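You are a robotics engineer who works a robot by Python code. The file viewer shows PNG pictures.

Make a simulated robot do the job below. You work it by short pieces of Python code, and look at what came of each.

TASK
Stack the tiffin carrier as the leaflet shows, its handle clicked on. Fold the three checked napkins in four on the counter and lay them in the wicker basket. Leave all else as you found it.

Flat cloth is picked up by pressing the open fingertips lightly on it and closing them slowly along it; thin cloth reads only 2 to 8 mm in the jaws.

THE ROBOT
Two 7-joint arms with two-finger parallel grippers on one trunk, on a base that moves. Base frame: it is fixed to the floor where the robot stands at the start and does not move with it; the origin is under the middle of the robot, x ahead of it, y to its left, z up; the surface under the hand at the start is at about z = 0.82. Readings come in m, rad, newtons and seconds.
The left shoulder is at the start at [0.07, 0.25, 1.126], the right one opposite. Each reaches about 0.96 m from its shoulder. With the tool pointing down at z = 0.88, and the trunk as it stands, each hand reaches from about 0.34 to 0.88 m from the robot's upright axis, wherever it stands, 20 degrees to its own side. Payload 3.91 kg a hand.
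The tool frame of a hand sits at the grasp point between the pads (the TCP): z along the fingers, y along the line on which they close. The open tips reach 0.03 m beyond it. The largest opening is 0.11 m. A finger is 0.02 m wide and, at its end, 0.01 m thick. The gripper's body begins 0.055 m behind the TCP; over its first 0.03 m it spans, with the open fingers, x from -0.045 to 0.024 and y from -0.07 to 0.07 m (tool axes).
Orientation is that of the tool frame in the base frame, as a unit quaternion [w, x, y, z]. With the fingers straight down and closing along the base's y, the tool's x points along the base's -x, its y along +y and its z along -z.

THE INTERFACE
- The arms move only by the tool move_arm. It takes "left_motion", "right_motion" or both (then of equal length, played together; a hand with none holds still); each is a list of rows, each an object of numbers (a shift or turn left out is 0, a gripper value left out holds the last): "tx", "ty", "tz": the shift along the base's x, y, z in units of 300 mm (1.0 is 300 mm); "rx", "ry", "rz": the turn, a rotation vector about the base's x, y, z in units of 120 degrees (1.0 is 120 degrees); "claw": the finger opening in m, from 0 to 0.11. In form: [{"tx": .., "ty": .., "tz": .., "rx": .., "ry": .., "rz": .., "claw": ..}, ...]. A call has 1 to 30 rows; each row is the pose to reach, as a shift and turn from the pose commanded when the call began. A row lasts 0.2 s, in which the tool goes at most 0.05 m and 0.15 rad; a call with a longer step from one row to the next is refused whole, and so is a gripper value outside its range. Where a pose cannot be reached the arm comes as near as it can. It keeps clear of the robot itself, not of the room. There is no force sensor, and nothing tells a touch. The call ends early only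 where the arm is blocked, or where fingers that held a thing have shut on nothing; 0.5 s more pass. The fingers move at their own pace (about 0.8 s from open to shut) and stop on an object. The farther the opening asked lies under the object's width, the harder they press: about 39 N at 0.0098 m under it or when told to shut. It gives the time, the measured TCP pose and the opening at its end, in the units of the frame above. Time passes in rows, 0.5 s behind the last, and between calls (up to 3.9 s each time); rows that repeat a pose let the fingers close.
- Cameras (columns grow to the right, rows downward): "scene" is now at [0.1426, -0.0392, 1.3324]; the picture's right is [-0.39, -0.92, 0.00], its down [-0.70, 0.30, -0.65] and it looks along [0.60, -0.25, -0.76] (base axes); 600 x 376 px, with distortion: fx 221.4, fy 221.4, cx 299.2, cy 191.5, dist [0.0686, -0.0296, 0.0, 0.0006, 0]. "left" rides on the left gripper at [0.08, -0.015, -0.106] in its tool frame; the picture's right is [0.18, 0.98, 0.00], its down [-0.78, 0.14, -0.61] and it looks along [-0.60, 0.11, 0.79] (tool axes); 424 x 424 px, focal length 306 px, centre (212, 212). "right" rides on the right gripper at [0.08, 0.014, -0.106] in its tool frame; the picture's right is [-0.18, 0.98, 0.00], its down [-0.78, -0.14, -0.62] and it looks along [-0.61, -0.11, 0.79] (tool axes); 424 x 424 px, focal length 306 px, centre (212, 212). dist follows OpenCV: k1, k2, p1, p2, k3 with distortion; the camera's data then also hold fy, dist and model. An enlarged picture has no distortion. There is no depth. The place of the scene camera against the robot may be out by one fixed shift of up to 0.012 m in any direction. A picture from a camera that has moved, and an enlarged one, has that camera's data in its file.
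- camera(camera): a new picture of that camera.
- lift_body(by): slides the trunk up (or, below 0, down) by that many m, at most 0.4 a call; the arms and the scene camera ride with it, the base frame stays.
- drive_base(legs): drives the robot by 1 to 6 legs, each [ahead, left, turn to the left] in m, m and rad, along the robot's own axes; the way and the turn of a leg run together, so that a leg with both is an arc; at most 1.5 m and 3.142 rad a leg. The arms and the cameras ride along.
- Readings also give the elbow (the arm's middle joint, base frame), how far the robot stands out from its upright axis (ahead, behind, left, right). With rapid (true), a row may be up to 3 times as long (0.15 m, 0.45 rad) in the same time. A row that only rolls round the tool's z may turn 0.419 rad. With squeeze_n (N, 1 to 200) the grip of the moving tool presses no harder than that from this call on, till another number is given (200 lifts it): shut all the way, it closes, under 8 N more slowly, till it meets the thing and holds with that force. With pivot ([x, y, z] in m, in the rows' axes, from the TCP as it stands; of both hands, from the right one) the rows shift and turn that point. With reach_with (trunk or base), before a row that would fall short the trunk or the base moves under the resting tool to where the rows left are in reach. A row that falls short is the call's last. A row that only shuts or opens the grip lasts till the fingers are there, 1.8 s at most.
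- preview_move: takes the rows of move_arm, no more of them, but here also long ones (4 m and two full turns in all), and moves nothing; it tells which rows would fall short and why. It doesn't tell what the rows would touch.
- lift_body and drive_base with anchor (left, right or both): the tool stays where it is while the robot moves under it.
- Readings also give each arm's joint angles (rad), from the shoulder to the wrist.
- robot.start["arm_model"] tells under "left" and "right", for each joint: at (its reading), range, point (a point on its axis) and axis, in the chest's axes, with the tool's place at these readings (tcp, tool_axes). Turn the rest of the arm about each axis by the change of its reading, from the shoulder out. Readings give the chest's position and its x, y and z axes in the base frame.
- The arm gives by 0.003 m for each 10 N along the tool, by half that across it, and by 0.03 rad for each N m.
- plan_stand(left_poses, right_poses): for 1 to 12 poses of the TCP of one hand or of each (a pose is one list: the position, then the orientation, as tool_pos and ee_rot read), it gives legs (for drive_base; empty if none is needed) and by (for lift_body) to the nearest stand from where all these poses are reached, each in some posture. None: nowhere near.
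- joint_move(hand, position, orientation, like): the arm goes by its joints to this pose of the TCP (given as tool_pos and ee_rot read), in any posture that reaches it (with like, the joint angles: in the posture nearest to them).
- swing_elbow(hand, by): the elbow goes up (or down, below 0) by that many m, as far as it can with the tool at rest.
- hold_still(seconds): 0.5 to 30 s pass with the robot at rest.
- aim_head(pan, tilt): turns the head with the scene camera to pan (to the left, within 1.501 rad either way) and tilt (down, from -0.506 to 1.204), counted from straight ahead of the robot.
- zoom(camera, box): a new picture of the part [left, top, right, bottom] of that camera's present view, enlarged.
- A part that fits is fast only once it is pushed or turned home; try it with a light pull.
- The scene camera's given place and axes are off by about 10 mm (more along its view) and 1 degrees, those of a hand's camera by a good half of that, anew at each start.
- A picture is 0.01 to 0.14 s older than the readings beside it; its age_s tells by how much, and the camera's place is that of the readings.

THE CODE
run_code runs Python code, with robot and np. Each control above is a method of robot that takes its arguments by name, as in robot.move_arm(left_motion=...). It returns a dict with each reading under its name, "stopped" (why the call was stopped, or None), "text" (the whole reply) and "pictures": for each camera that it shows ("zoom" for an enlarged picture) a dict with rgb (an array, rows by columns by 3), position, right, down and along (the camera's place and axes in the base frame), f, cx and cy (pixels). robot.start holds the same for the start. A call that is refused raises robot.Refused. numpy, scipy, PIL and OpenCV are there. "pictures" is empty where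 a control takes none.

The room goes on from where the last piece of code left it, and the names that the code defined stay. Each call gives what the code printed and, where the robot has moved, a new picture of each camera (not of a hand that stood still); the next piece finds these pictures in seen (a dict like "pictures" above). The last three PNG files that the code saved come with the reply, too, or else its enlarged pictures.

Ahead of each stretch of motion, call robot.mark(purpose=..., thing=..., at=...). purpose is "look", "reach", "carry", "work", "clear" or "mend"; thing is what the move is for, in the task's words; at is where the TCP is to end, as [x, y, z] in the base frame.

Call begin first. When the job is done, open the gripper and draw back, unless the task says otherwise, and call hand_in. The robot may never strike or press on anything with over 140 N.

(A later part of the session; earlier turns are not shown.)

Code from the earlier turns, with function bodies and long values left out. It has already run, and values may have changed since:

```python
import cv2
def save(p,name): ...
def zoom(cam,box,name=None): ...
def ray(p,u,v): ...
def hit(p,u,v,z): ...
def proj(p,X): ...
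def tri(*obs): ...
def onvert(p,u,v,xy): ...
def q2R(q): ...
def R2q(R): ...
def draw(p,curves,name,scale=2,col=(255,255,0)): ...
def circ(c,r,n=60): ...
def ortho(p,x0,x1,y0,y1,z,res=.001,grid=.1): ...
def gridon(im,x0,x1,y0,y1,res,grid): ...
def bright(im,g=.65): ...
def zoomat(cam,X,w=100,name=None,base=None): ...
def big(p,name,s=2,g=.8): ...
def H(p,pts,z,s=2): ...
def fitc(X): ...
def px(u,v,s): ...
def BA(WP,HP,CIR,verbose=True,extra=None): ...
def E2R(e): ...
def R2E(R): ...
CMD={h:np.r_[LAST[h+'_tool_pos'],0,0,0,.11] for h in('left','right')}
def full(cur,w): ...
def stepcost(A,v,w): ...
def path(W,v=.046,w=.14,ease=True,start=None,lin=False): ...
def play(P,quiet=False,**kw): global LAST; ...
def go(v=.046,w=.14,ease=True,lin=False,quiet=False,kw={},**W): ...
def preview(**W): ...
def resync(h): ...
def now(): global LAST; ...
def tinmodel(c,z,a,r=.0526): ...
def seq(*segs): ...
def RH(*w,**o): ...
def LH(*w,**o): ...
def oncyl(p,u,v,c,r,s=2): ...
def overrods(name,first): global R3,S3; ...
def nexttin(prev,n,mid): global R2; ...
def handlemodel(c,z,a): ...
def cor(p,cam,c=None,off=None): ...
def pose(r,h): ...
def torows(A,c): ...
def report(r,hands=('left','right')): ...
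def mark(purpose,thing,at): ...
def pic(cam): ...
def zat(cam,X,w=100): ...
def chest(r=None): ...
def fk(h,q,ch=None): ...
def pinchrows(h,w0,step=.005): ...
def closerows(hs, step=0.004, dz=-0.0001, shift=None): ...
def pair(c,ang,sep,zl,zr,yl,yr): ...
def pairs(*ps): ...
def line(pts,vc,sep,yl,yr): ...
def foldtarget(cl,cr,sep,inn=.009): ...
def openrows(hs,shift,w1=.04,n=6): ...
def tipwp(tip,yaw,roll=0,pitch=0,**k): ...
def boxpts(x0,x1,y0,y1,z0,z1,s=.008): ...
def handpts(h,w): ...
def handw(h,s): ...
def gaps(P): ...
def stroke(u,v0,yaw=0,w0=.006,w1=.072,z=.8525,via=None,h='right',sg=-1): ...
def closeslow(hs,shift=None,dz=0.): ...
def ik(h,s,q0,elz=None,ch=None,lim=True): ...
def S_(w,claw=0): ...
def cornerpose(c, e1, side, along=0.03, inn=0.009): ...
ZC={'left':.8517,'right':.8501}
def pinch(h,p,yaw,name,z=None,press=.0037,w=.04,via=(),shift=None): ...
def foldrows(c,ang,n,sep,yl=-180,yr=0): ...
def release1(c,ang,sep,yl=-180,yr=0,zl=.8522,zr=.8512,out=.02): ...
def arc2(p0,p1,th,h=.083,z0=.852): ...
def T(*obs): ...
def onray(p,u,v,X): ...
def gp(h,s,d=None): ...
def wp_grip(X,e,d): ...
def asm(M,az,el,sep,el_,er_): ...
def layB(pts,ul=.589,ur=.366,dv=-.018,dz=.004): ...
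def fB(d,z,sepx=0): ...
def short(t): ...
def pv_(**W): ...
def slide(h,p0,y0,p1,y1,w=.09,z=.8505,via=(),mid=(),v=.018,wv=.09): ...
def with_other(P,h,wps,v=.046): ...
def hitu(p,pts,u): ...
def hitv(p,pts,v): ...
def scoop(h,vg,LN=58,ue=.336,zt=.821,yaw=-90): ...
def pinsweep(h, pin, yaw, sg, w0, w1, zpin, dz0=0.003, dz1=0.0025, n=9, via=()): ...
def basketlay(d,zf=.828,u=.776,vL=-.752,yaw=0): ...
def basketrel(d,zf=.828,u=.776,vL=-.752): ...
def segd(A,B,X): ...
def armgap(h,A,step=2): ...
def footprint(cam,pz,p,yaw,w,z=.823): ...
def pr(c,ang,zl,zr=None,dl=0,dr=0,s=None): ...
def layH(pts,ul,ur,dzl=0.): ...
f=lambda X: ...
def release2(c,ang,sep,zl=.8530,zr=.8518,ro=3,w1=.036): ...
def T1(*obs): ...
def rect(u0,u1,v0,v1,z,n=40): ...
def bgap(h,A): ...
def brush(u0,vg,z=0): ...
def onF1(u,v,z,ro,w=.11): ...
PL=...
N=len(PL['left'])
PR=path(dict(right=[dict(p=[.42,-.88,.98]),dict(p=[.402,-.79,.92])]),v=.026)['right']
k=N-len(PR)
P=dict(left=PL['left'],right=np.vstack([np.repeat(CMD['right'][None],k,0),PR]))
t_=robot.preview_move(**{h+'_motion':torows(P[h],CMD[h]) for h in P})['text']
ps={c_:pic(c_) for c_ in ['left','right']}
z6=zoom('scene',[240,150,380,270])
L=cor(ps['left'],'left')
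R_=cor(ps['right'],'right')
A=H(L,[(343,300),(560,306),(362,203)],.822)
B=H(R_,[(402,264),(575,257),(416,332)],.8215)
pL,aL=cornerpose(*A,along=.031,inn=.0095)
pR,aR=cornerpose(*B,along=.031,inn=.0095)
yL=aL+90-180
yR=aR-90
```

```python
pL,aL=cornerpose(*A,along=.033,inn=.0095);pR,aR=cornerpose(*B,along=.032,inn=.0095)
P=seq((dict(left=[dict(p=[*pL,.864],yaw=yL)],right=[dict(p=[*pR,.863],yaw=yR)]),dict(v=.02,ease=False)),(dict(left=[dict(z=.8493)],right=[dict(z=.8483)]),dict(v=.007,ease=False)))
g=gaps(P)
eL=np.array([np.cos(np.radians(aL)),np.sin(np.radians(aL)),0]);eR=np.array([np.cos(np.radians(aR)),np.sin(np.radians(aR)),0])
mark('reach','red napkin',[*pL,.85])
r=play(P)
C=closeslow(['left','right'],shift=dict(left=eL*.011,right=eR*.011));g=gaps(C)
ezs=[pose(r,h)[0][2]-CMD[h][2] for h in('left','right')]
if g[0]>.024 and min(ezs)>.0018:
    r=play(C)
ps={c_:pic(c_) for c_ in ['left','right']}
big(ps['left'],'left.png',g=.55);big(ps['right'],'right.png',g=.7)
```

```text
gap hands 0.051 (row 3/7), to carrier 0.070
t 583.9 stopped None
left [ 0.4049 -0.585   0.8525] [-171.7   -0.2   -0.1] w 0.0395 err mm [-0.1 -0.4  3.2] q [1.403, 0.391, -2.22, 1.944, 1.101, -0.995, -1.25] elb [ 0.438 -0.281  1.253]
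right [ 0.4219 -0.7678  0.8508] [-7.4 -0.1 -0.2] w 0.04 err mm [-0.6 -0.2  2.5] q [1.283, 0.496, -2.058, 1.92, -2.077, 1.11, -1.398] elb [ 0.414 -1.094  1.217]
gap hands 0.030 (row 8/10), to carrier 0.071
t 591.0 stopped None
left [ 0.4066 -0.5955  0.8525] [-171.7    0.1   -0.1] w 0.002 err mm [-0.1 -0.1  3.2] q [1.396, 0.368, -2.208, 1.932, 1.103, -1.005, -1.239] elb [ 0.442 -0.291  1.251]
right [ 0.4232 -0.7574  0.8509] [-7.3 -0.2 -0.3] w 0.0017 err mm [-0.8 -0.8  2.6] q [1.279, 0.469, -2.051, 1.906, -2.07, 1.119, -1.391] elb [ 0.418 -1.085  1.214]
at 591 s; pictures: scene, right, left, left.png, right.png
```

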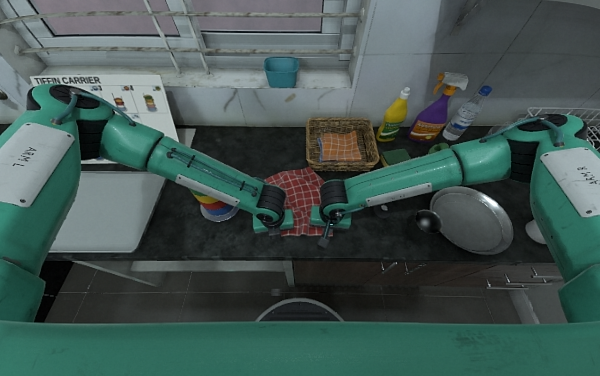

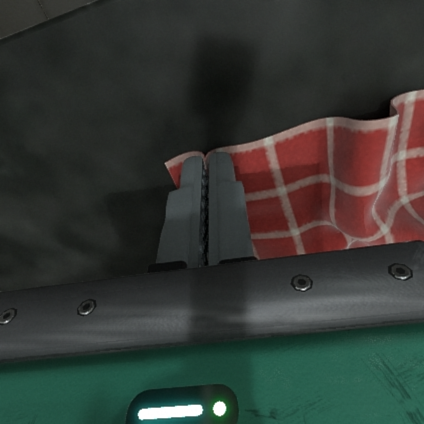

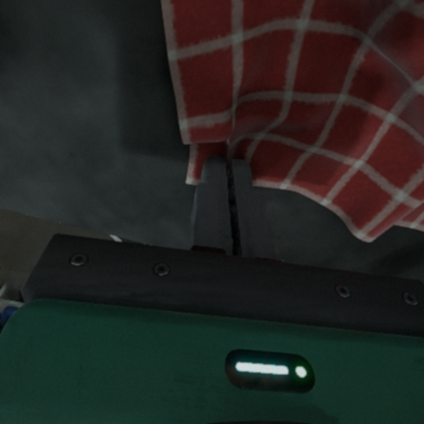

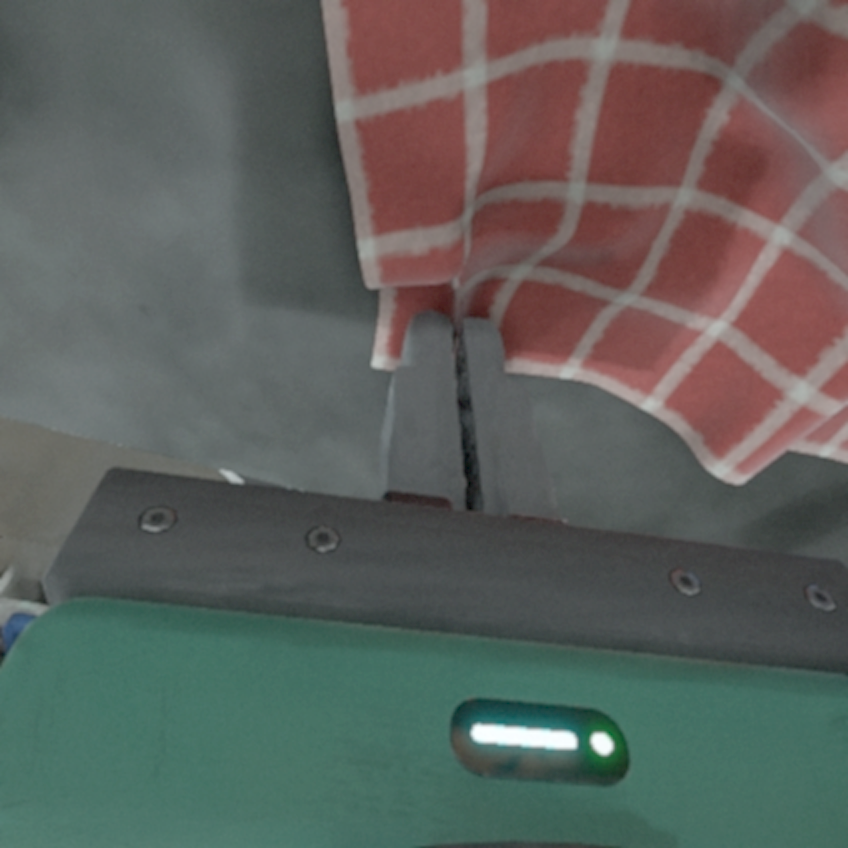

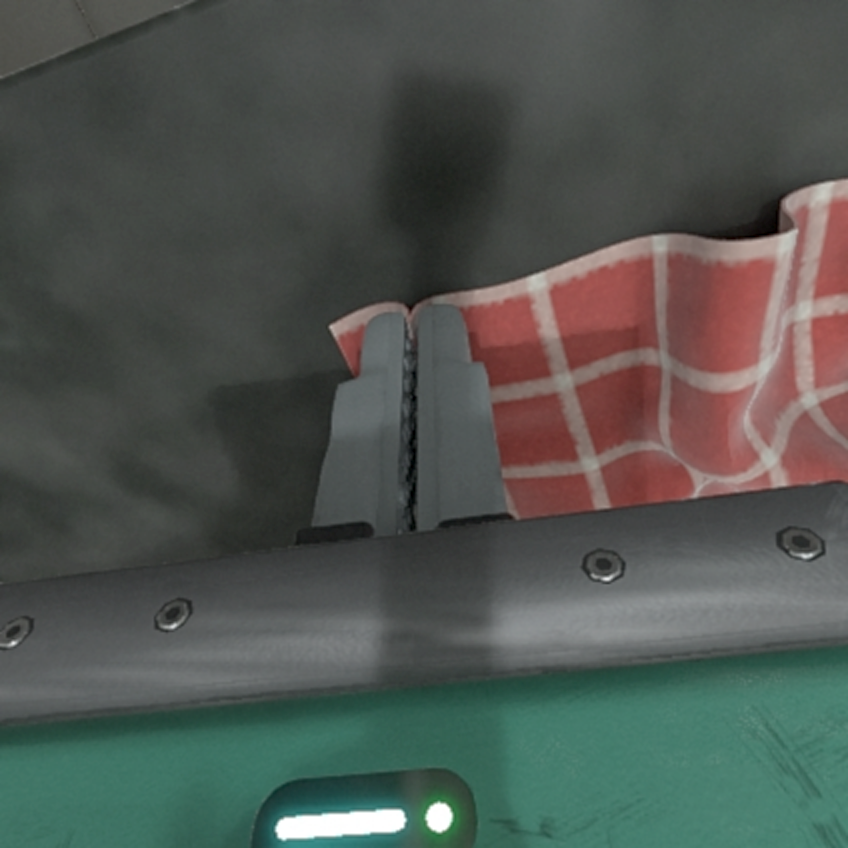

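```python
sep=.173
def pa(c,ang,zl,zr=None,s=None): return (c,ang,s or sep,zl,zl if zr is None else zr,ang-270,ang-90)
W=pairs(pa([.417,-.682],94,.905,s=.169),pa([.41,-.697],91,1.02),pa([.375,-.70],90,1.125),pa([.335,-.70],90,1.175))
P=path(W,v=.03);print(len(P['left']));g=gaps(P);armgap('left',P['left'])
t_=robot.preview_move(**{h+'_motion':torows(P[h],CMD[h]) for h in P})['text'];print(t_)
if 'every row' in t_ and g[0]>.025:
    mark('carry','red napkin',W['left'][-1]['p'])
    r=play(P)
```

```text
14
gap hands 0.033 (row 0/14), to carrier 0.084
arm-carrier gap 0.071 elbow [ 0.443 -0.289  1.258] last elbow [ 0.415 -0.265  1.462] maxerr 0.0000
every row is in reach
t 594.3 stopped None
left [ 0.3357 -0.6136  1.1747] [-180.    -0.    -0.1] w 0.0017 err mm [ 0.7 -0.1 -0.3] q [1.965, 0.438, -1.801, 2.374, 1.782, -1.285, -1.278] elb [ 0.415 -0.267  1.468]
right [ 0.3346 -0.7879  1.1751] [ 0.4 -0.  -0.3] w 0.0017 err mm [-0.4 -1.4  0.1] q [1.864, 0.66, -1.719, 2.468, -1.401, 1.417, -1.368] elb [ 0.387 -1.148  1.422]
at 594 s; pictures: scene, right, left
```

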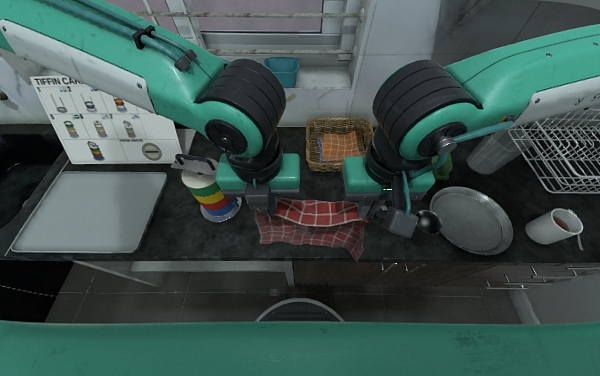

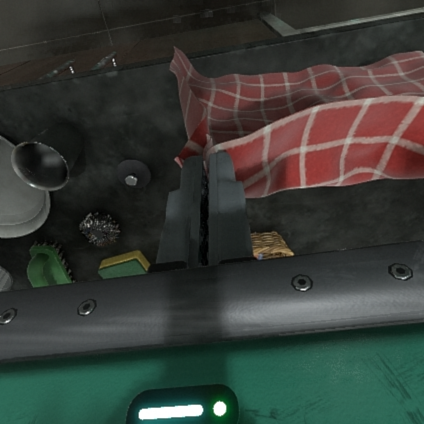

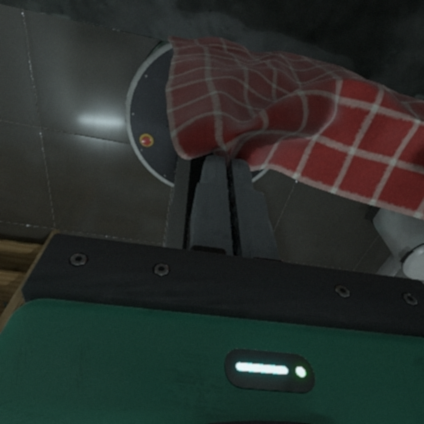

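```python
ps={c_:pic(c_) for c_ in ['left','right']}
big(ps['left'],'left.png',g=.55);big(ps['right'],'right.png',g=.7)
z6=zoom('scene',[240,180,390,280]);save(bright(z6['rgb'],.7),'b.png')
```

```text
at 595 s; pictures: left.png, right.png, b.png
```

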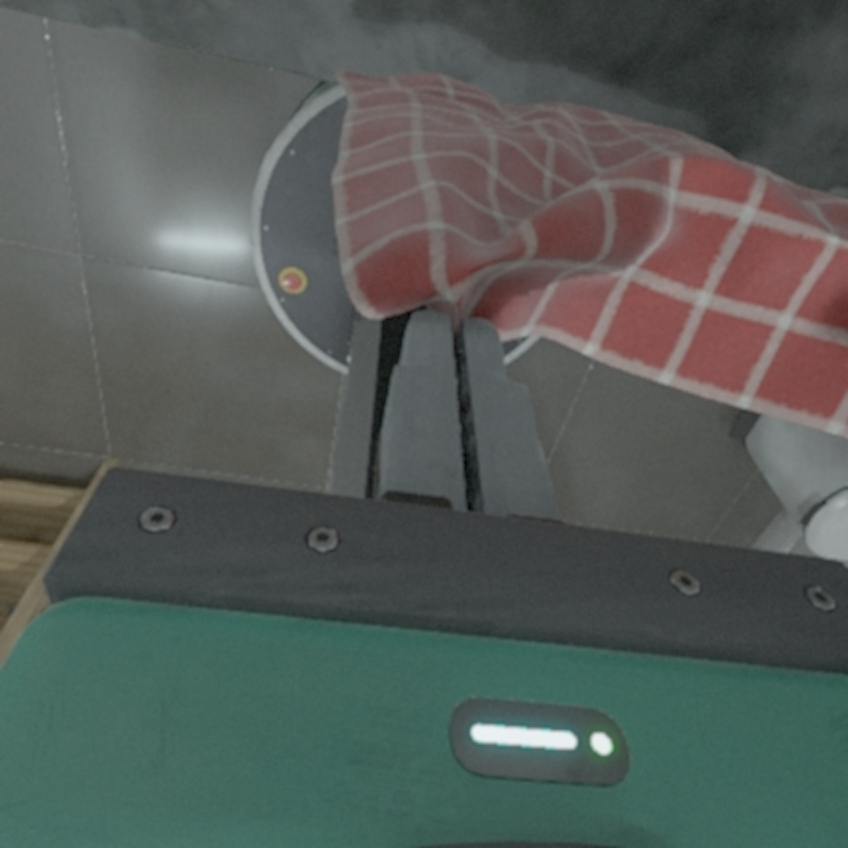

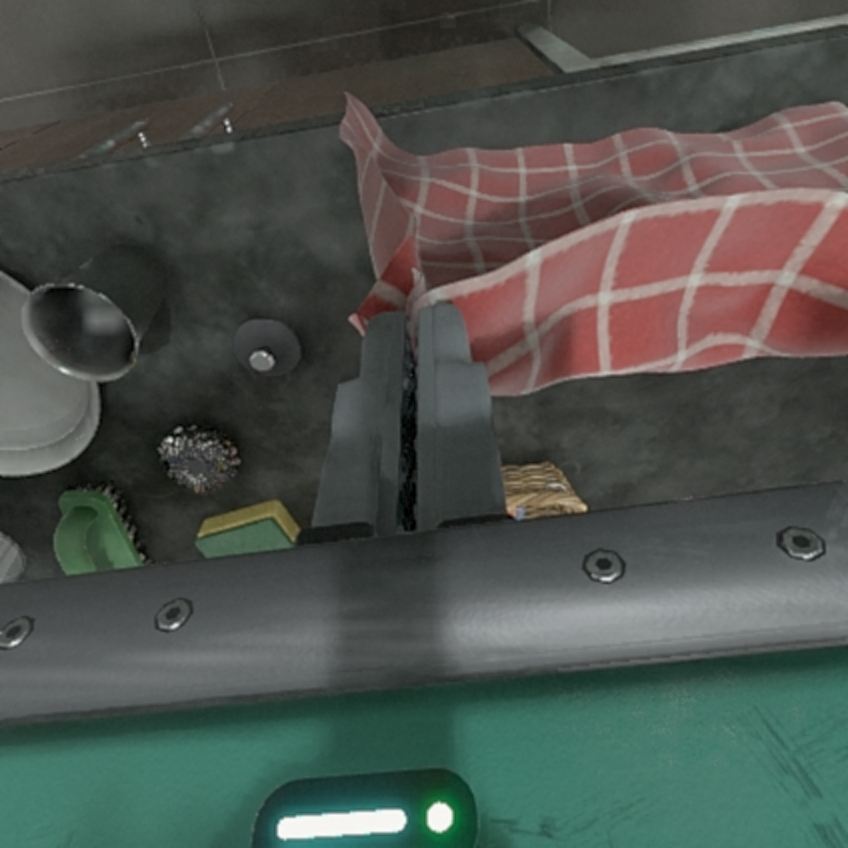

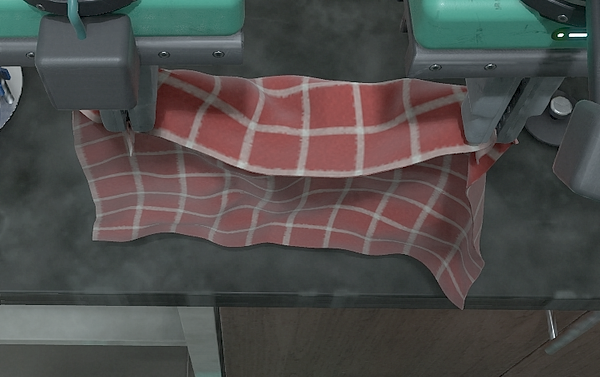

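```python
cz=cor(z6,'scene');L=cor(ps['left'],'left');R_=cor(ps['right'],'right')
print(T1((cz,93,240),(L,341/2,73/2)),T1((cz,463,309),(R_,346/2,92/2)),T1((cz,375,257),(R_,467/2,149/2)))
za=zoom('scene',[248,196,300,232]);save(bright(za['rgb'],.6),'a.png')
zb=zoom('scene',[338,196,390,232]);save(bright(zb['rgb'],.6),'b.png')
zc=zoom('left',[150,100,290,200]);save(bright(zc['rgb'],.5),'c.png')
```

```text
(array([ 0.3558, -0.5585,  0.9081]), array([0.0006, 0.0006])) (array([ 0.3149, -0.832 ,  0.873 ]), array([0.0015, 0.0015])) (array([ 0.3498, -0.7659,  0.8968]), array([0.0039, 0.0039]))
at 595 s; pictures: a.png, b.png, c.png
```

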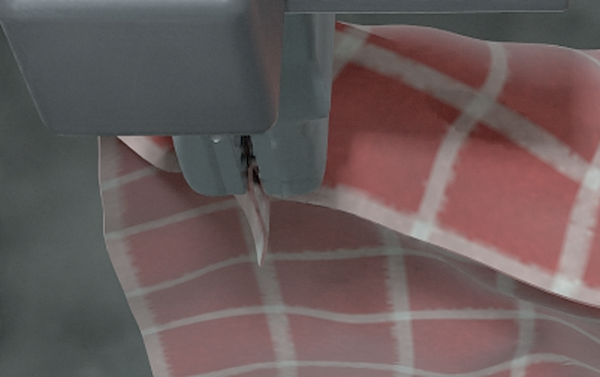

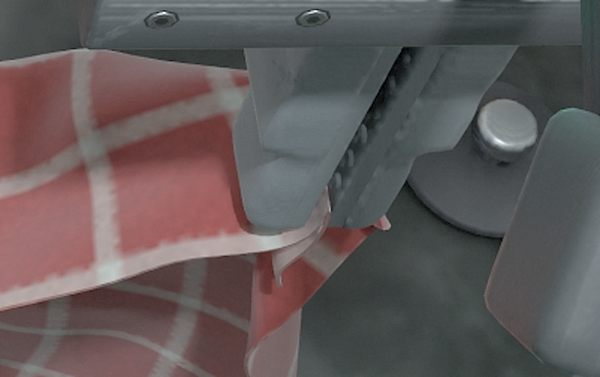

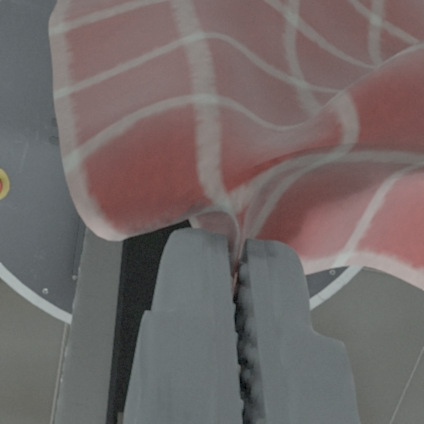

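```python
sep=.176
W=pairs(*[pa([u_,-.70],90,z_+.03) for u_,z_ in [(.338,1.11),(.365,1.066),(.45,1.02),(.525,.986),(.59,.96)]])
P=path(W,v=.024);print(len(P['left']));g=gaps(P);armgap('left',P['left'])
t_=robot.preview_move(**{h+'_motion':torows(P[h],CMD[h]) for h in P})['text'];print(t_)
if 'every row' in t_ and g[0]>.025:
    mark('work','red napkin',W['left'][-1]['p'])
    r=play(P)
    ps={c_:pic(c_) for c_ in ['left','right']}
    big(ps['left'],'left.png',g=.55);big(ps['right'],'right.png',g=.7)
    z6=zoom('scene',[240,160,380,270]);save(bright(z6['rgb'],.7),'b.png')
```

```text
16
gap hands 0.046 (row 0/16), to carrier 0.091
arm-carrier gap 0.134 elbow [ 0.454 -0.303  1.333] last elbow [ 0.454 -0.303  1.333] maxerr 0.0000
every row is in reach
t 599.0 stopped None
left [ 0.5897 -0.6125  0.9893] [-180.    -0.1    0. ] w 0.002 err mm [-0.3 -0.5 -0.7] q [1.613, 0.344, -2.012, 1.592, 1.602, -1.14, -1.909] elb [ 0.453 -0.301  1.336]
right [ 0.5893 -0.7883  0.9899] [ 0.2  0.1 -0.1] w 0.0017 err mm [-0.7 -0.3 -0.1] q [1.539, 0.513, -1.908, 1.662, -1.637, 1.223, -1.976] elb [ 0.429 -1.099  1.31 ]
at 599 s; pictures: scene, right, left, left.png, right.png, b.png
```

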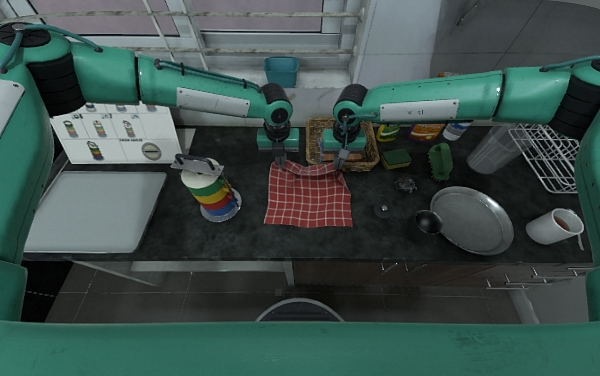

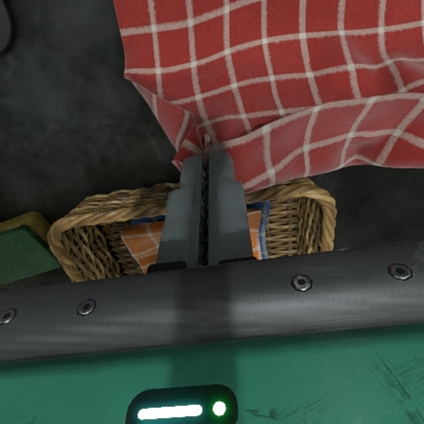

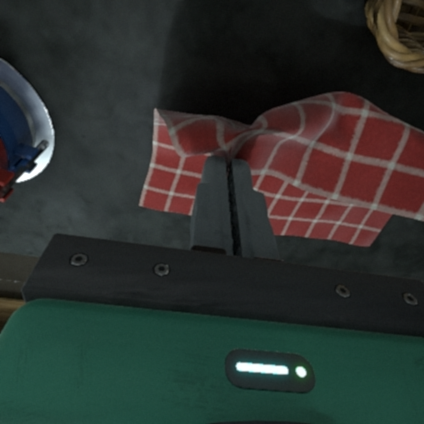

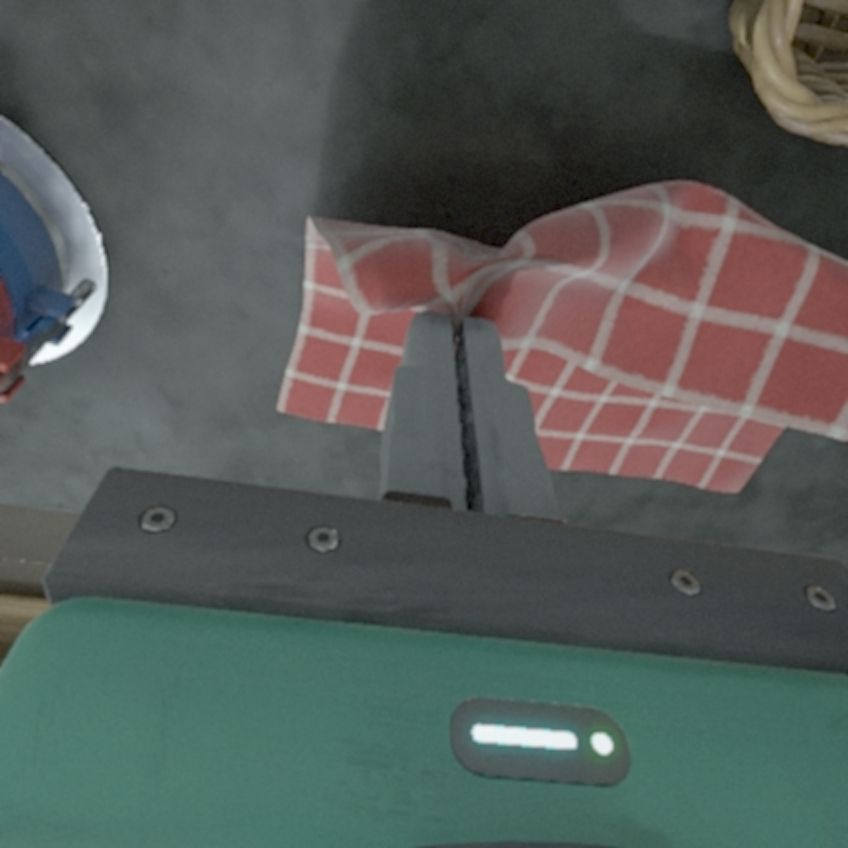

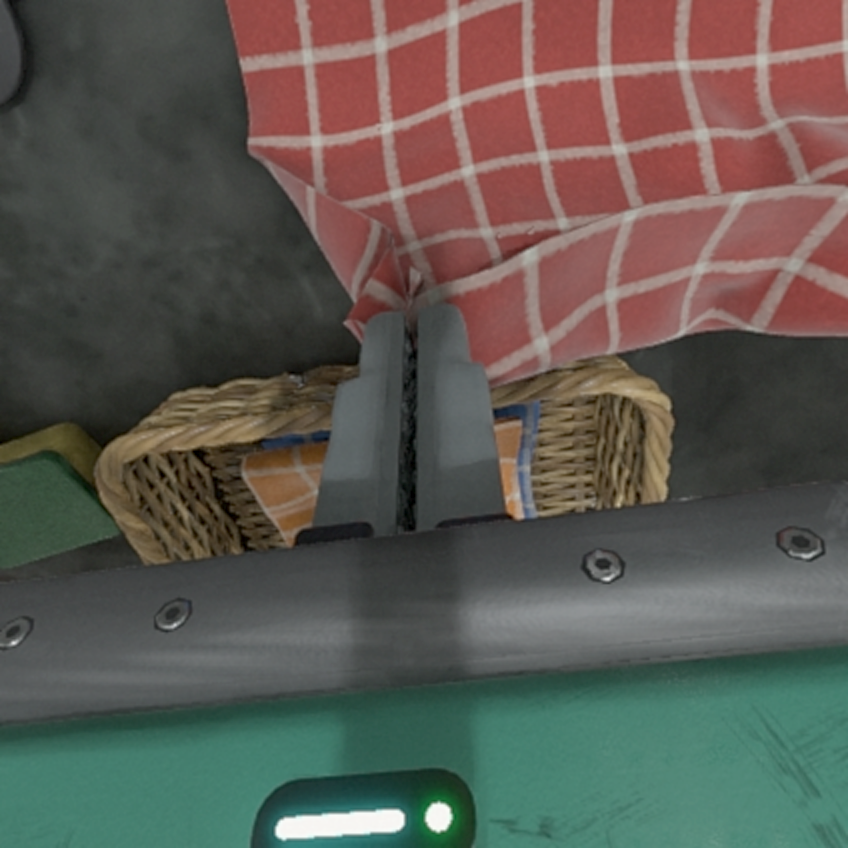

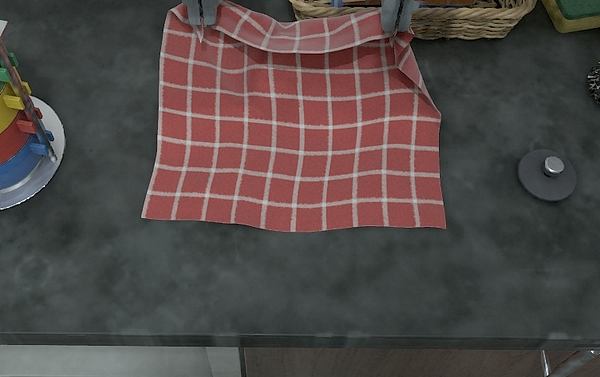

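```python
cz=cor(z6,'scene');L=cor(ps['left'],'left');R_=cor(ps['right'],'right')
print('S',H(cz,[(141,218),(446,228),(300,232),(441,120),(159,85)],.822,s=1).round(3));print('L',H(L,[(277,411),(738,492),(307,217)],.822).round(3))
za=zoom('scene',[318,150,378,205]);save(bright(za['rgb'],.6),'a.png')
zb=zoom('right',[110,60,250,200]);save(bright(cv2.resize(zb['rgb'],None,fx=1.5,fy=1.5),.7),'b.png')
```

```text
S [[ 0.454 -0.547  0.822]
 [ 0.442 -0.844  0.822]
 [ 0.439 -0.702  0.822]
 [ 0.564 -0.854  0.822]
 [ 0.609 -0.554  0.822]]
L [[ 0.449 -0.548  0.822]
 [ 0.436 -0.843  0.822]
 [ 0.565 -0.557  0.822]]
at 599 s; pictures: a.png, b.png
```

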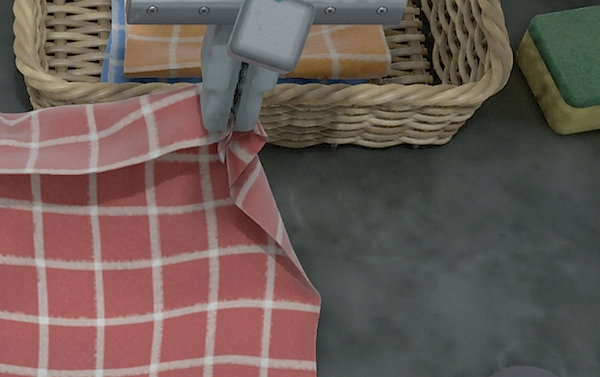

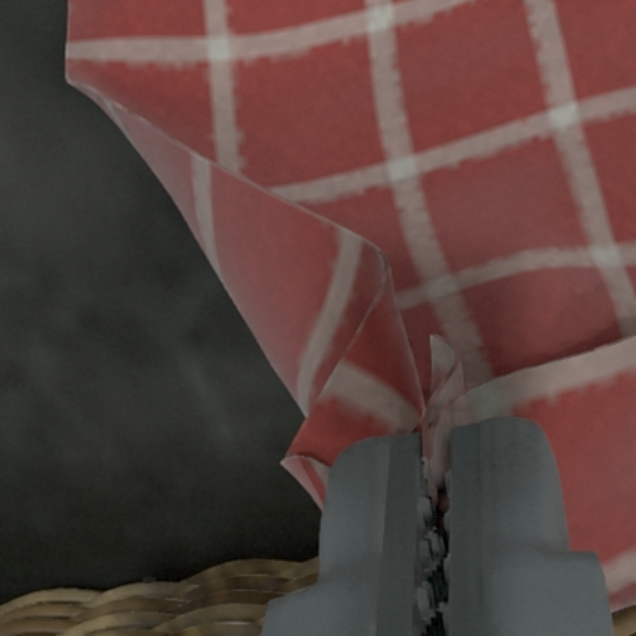

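```python
ang=88;sep=.178;c=np.array([.455,-.700]);e=np.array([np.cos(np.radians(ang)),np.sin(np.radians(ang))]);n=np.array([e[1],-e[0]])
W=pairs(pa(c+n*.088-e*.008,ang+1,.972),pa(c+n*.042-e*.014,ang,.932),pa(c+n*.010-e*.012,ang,.892))
W['right'][0]['yaw']+=14;W['right'][1]['yaw']+=20;W['right'][2]['yaw']+=14
P=path(W,v=.024);print(len(P['left']));g=gaps(P);armgap('left',P['left'])
t_=robot.preview_move(**{h+'_motion':torows(P[h],CMD[h]) for h in P})['text'];print(t_)
if 'every row' in t_ and g[0]>.025:
    mark('work','red napkin',[*(c+e*sep/2),.853])
    r=play(P)
    ps={c_:pic(c_) for c_ in ['left','right']}
    big(ps['left'],'left.png',g=.55);big(ps['right'],'right.png',g=.7)
    z6=zoom('scene',[250,165,370,255]);save(bright(z6['rgb'],.7),'b.png')
```

```text
9
gap hands 0.045 (row 4/9), to carrier 0.093
arm-carrier gap 0.076 elbow [ 0.455 -0.31   1.279] last elbow [ 0.455 -0.31   1.279] maxerr 0.0000
every row is in reach
t 601.5 stopped None
left [ 0.4675 -0.6237  0.8916] [177.7  -0.2  -0.1] w 0.0017 err mm [-0.2 -0.3 -0.4] q [1.485, 0.311, -2.152, 1.815, 1.311, -1.011, -1.578] elb [ 0.454 -0.313  1.285]
right [ 0.4605 -0.8016  0.8919] [12.3 -0.1 -0. ] w 0.0017 err mm [-1.  -0.3 -0.1] q [1.391, 0.583, -2.051, 1.932, -1.958, 1.101, -1.871] elb [ 0.408 -1.124  1.258]
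at 602 s; pictures: scene, right, left, left.png, right.png, b.png
```

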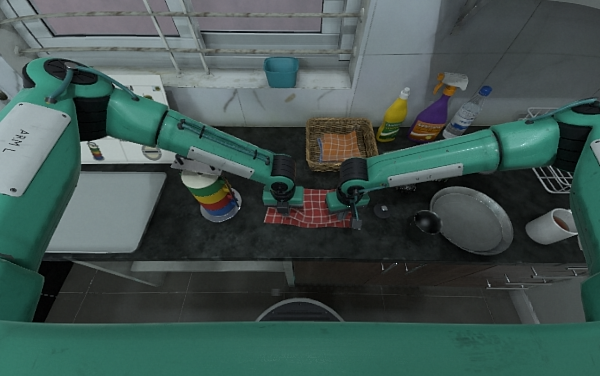

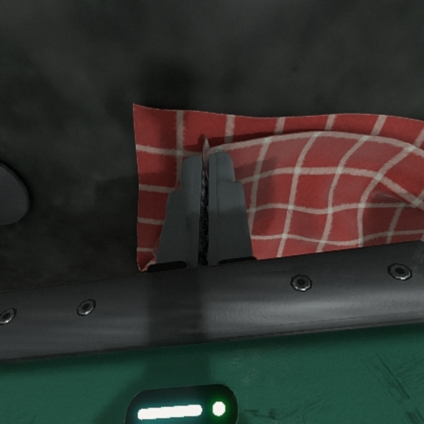

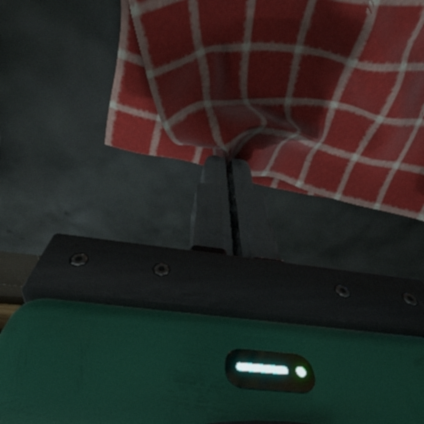

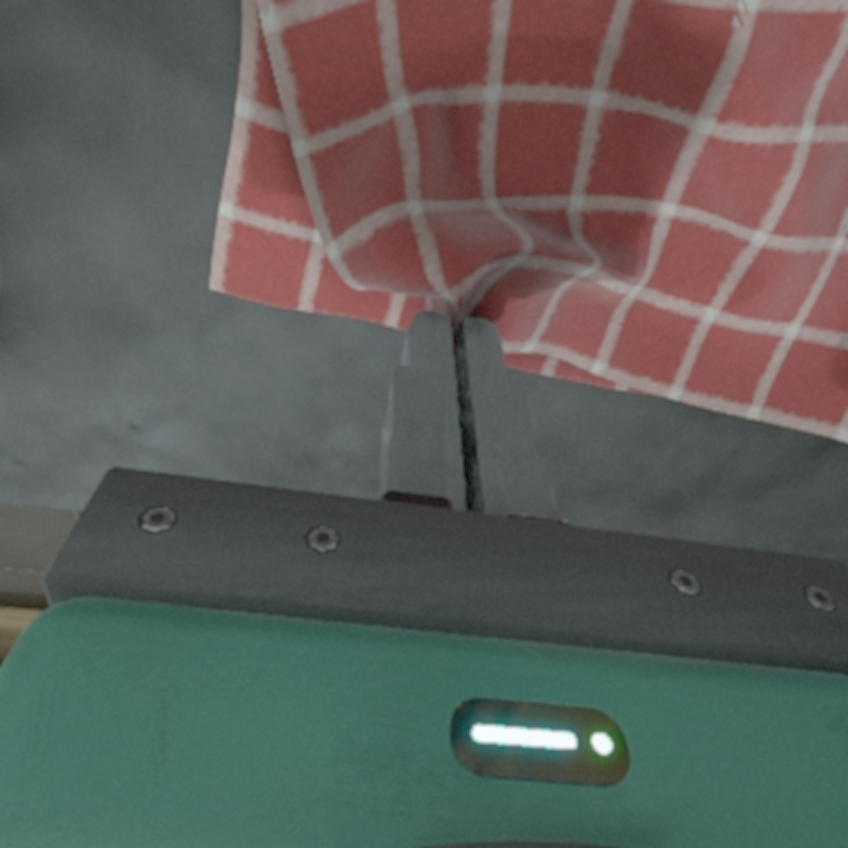

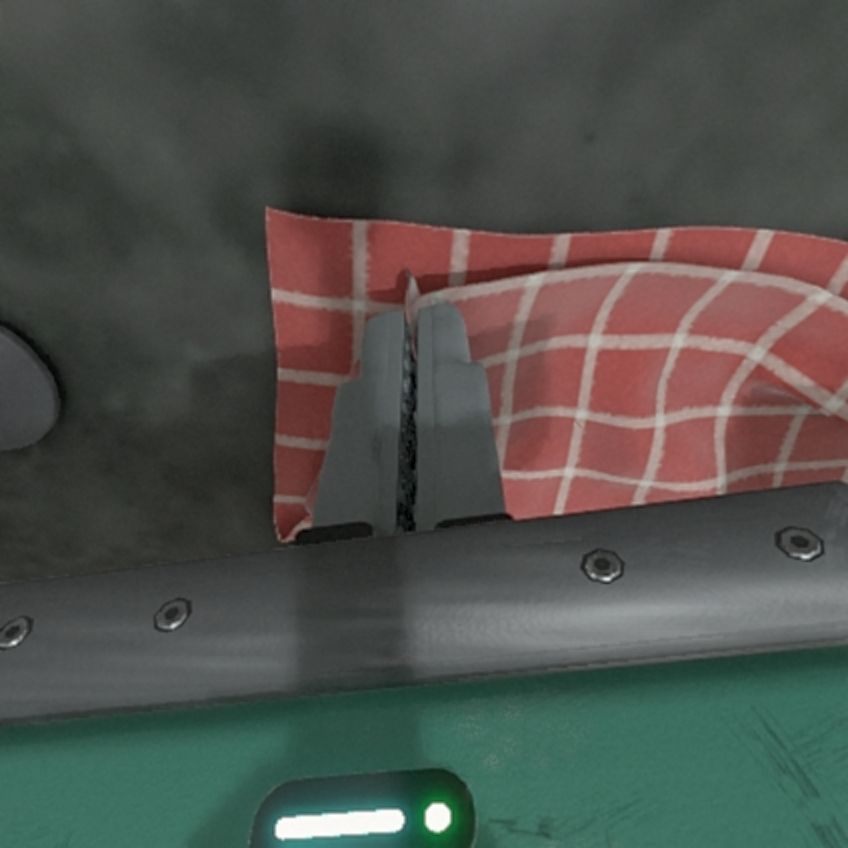

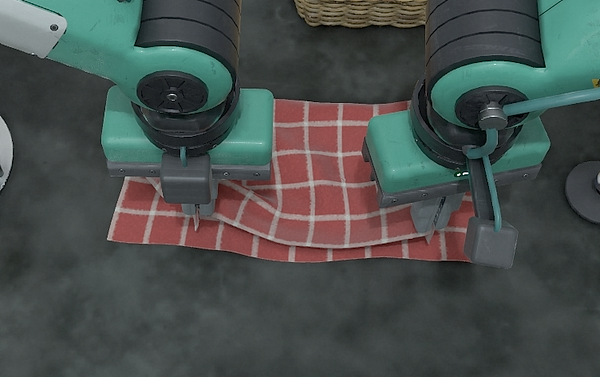

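```python
cz=cor(z6,'scene');L=cor(ps['left'],'left');R_=cor(ps['right'],'right')
print('L',H(L,[(209,290),(303,309),(390,325),(548,374)],.822).round(3))
print('R',H(R_,[(267,208),(361,221),(461,229),(563,235),(665,229),(766,229),(277,540)],.8215).round(3))
print('corner R',T1((cz,427,244),(R_,409/2,268/2)))
print('top edge',T1((cz,385,240),(R_,533/2,277/2)),T1((cz,347,246),(R_,636/2,262/2)),T1((cz,308,246),(R_,737/2,270/2)))
za=zoom('scene',[322,192,372,232]);save(bright(za['rgb'],.6),'a.png')
zb=zoom('right',[120,120,230,280]);save(bright(cv2.resize(zb['rgb'],None,fx=1.5,fy=1.5),.7),'b.png')
```

```text
L [[ 0.454 -0.549  0.822]
 [ 0.451 -0.579  0.822]
 [ 0.449 -0.609  0.822]
 [ 0.438 -0.667  0.822]]
R [[ 0.441 -0.846  0.822]
 [ 0.444 -0.819  0.822]
 [ 0.445 -0.79   0.822]
 [ 0.446 -0.76   0.822]
 [ 0.443 -0.731  0.822]
 [ 0.442 -0.701  0.822]
 [ 0.583 -0.859  0.822]]
corner R (array([ 0.4553, -0.8049,  0.8233]), array([0.002, 0.002]))
top edge (array([ 0.4526, -0.7697,  0.8351]), array([0.001, 0.001])) (array([ 0.4494, -0.7399,  0.8303]), array([0.0007, 0.0007])) (array([ 0.4509, -0.7092,  0.8284]), array([0.0013, 0.0013]))
at 602 s; pictures: a.png, b.png
```

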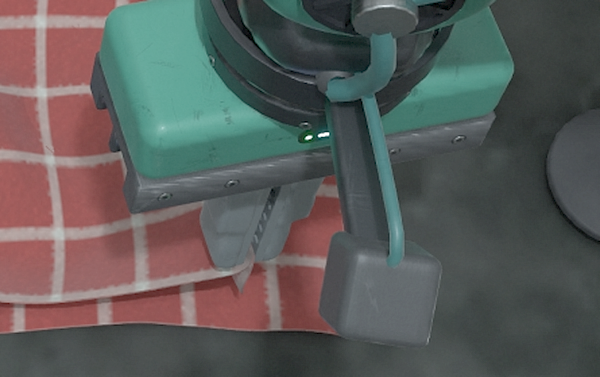

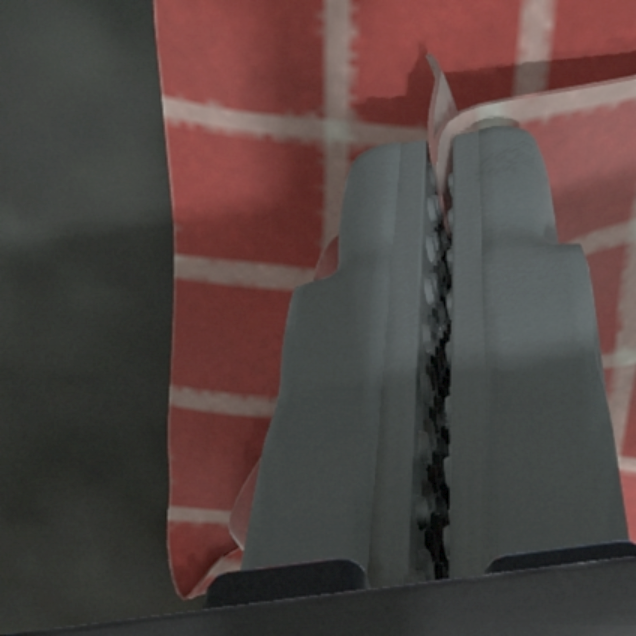

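```python
W=dict(left=[dict(p=[.463,-.622,.888]),dict(p=[.461,-.606,.875]),tipwp([.459,-.620,.8222],-182,roll=3)],
       right=[dict(p=[.457,-.799,.873],yaw=3),dict(p=[.456,-.784,.853],yaw=-2),tipwp([.456,-.783,.8207],-3,roll=3)])
P=path(W,v=.010,w=.08,ease=False);print(len(P['left']));g=gaps(P);print(np.linalg.norm(P['left'][:,:3]-P['right'][:,:3],axis=1).round(3))
if g[0]>.025:
    r=play(P)
    ps={c_:pic(c_) for c_ in ['left','right']}
    big(ps['left'],'left.png',g=.55);big(ps['right'],'right.png',g=.7)
    z6=zoom('scene',[255,180,365,250]);save(bright(z6['rgb'],.7),'b.png')
```

```text
8
gap hands 0.044 (row 7/8), to carrier 0.084
[0.178 0.178 0.178 0.179 0.179 0.177 0.172 0.166]
t 603.5 stopped None
left [ 0.4591 -0.6188  0.8538] [177.9  -0.2   3. ] w 0.0017 err mm [ 0.  -0.3  1.6] q [1.407, 0.333, -2.169, 1.784, 1.234, -0.93, -1.58] elb [ 0.446 -0.303  1.256]
right [ 0.4548 -0.7856  0.8525] [-3.1 -0.3  2.9] w 0.0017 err mm [-1.1 -1.   1.8] q [1.276, 0.564, -2.016, 1.869, -2.04, 1.047, -1.604] elb [ 0.402 -1.117  1.22 ]
at 604 s; pictures: scene, right, left, left.png, right.png, b.png
```

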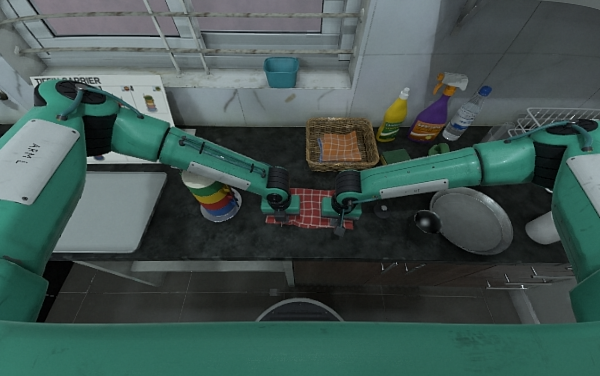

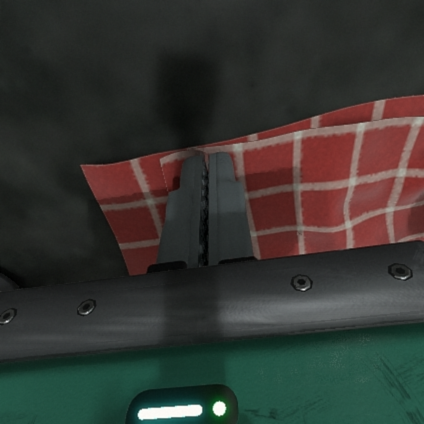

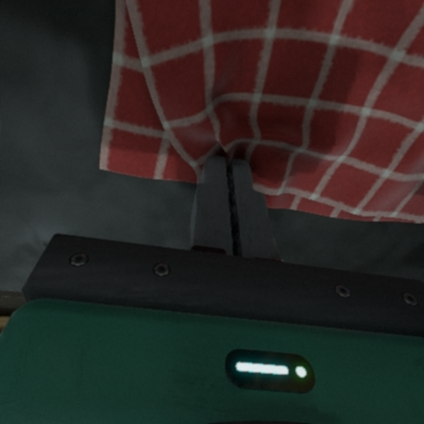

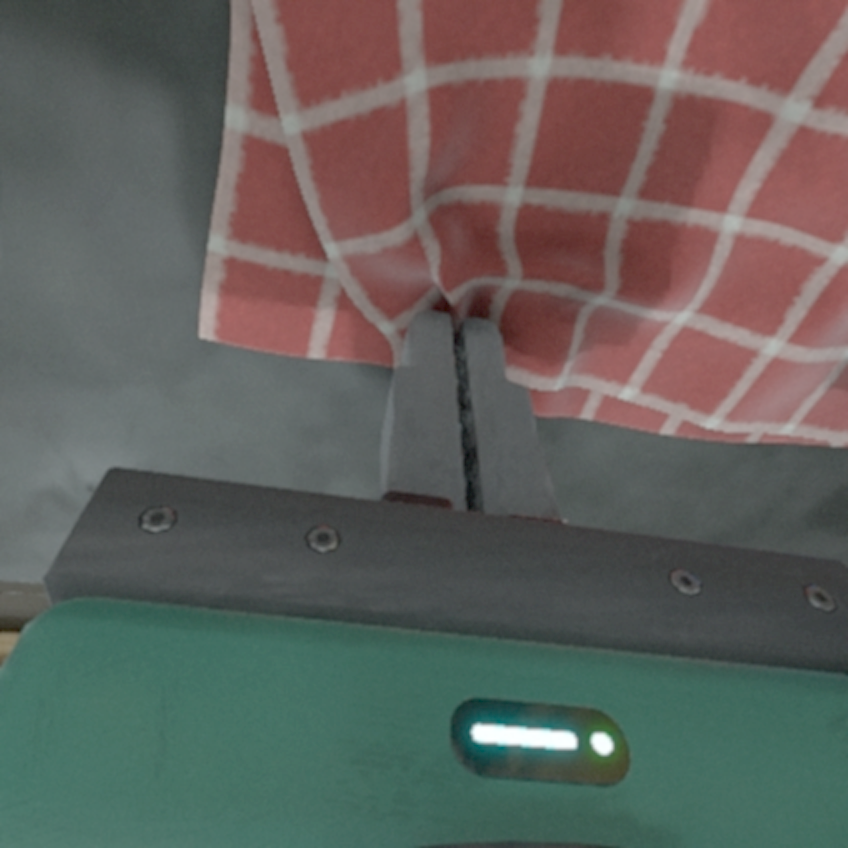

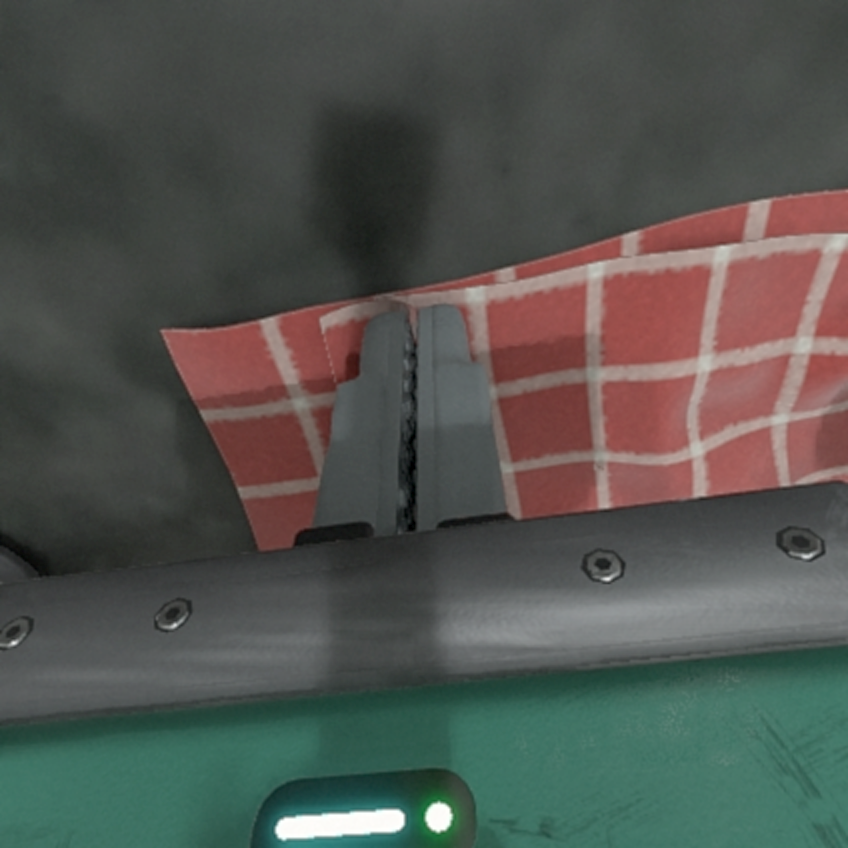

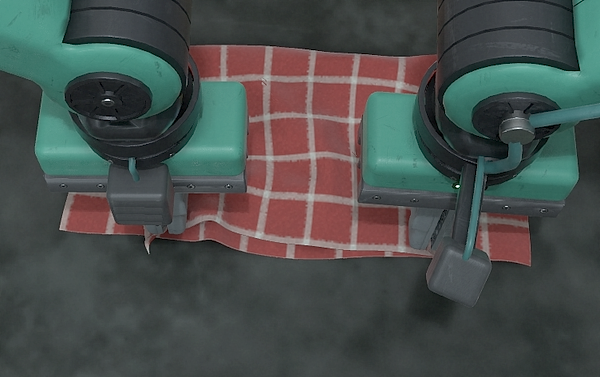

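```python
eL=np.array([.07,1,0]);eR=np.array([-.07,-1,0])
O=openrows(['left','right'],dict(left=eL*.029,right=eR*.020),w1=.039,n=7)
for h in O: O[h][:,2]+=np.linspace(0,.0008,len(O[h]))
mark('work','red napkin',O['left'][-1][:3])
r=play(O)
mark('clear','red napkin',[.44,-.99,1.04])
W=dict(left=[dict(d=[0,0,.035],roll=0),dict(p=[.49,-.63,.94]),dict(p=[.52,-.68,.965],claw=.10)],right=[dict(d=[0,0,.035],roll=0),dict(p=[.45,-.87,.96],yaw=-12),dict(p=[.44,-.99,1.04],yaw=-45)])
P=path(W,v=.04);gaps(P)
r=play(P)
ps={c_:pic(c_) for c_ in ['scene','left','right']}
z3=zoom('scene',[255,175,365,245]);save(bright(z3['rgb'],.7),'c.png')
big(ps['left'],'left.png',g=.6)
```

```text
t 606.0 stopped None
left [ 0.4609 -0.5909  0.8549] [177.9  -0.1   3.1] w 0.0392 err mm [-0.2 -1.5  1.9] q [1.431, 0.391, -2.201, 1.817, 1.227, -0.902, -1.604] elb [ 0.441 -0.282  1.265]
right [ 0.4545 -0.8045  0.8528] [-3.  -0.1  3. ] w 0.0386 err mm [-0.   0.1  1.3] q [1.297, 0.604, -2.04, 1.887, -2.033, 1.023, -1.63] elb [ 0.396 -1.132  1.228]
gap hands 0.089 (row 1/10), to carrier 0.065
t 609.2 stopped None
left [ 0.5202 -0.6802  0.9646] [177.9  -0.2  -0.2] w 0.0997 err mm [ 0.2 -0.2 -0.4] q [1.58, 0.213, -2.039, 1.681, 1.525, -1.11, -1.703] elb [ 0.465 -0.352  1.323]
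right [ 0.4396 -0.9904  1.0401] [-44.5   0.    0. ] w 0.0389 err mm [-0.4 -0.4  0.1] q [1.63, 1.197, -1.937, 2.21, -1.745, 1.309, -1.33] elb [ 0.236 -1.285  1.331]
at 609 s; pictures: scene, right, left, c.png, left.png
```

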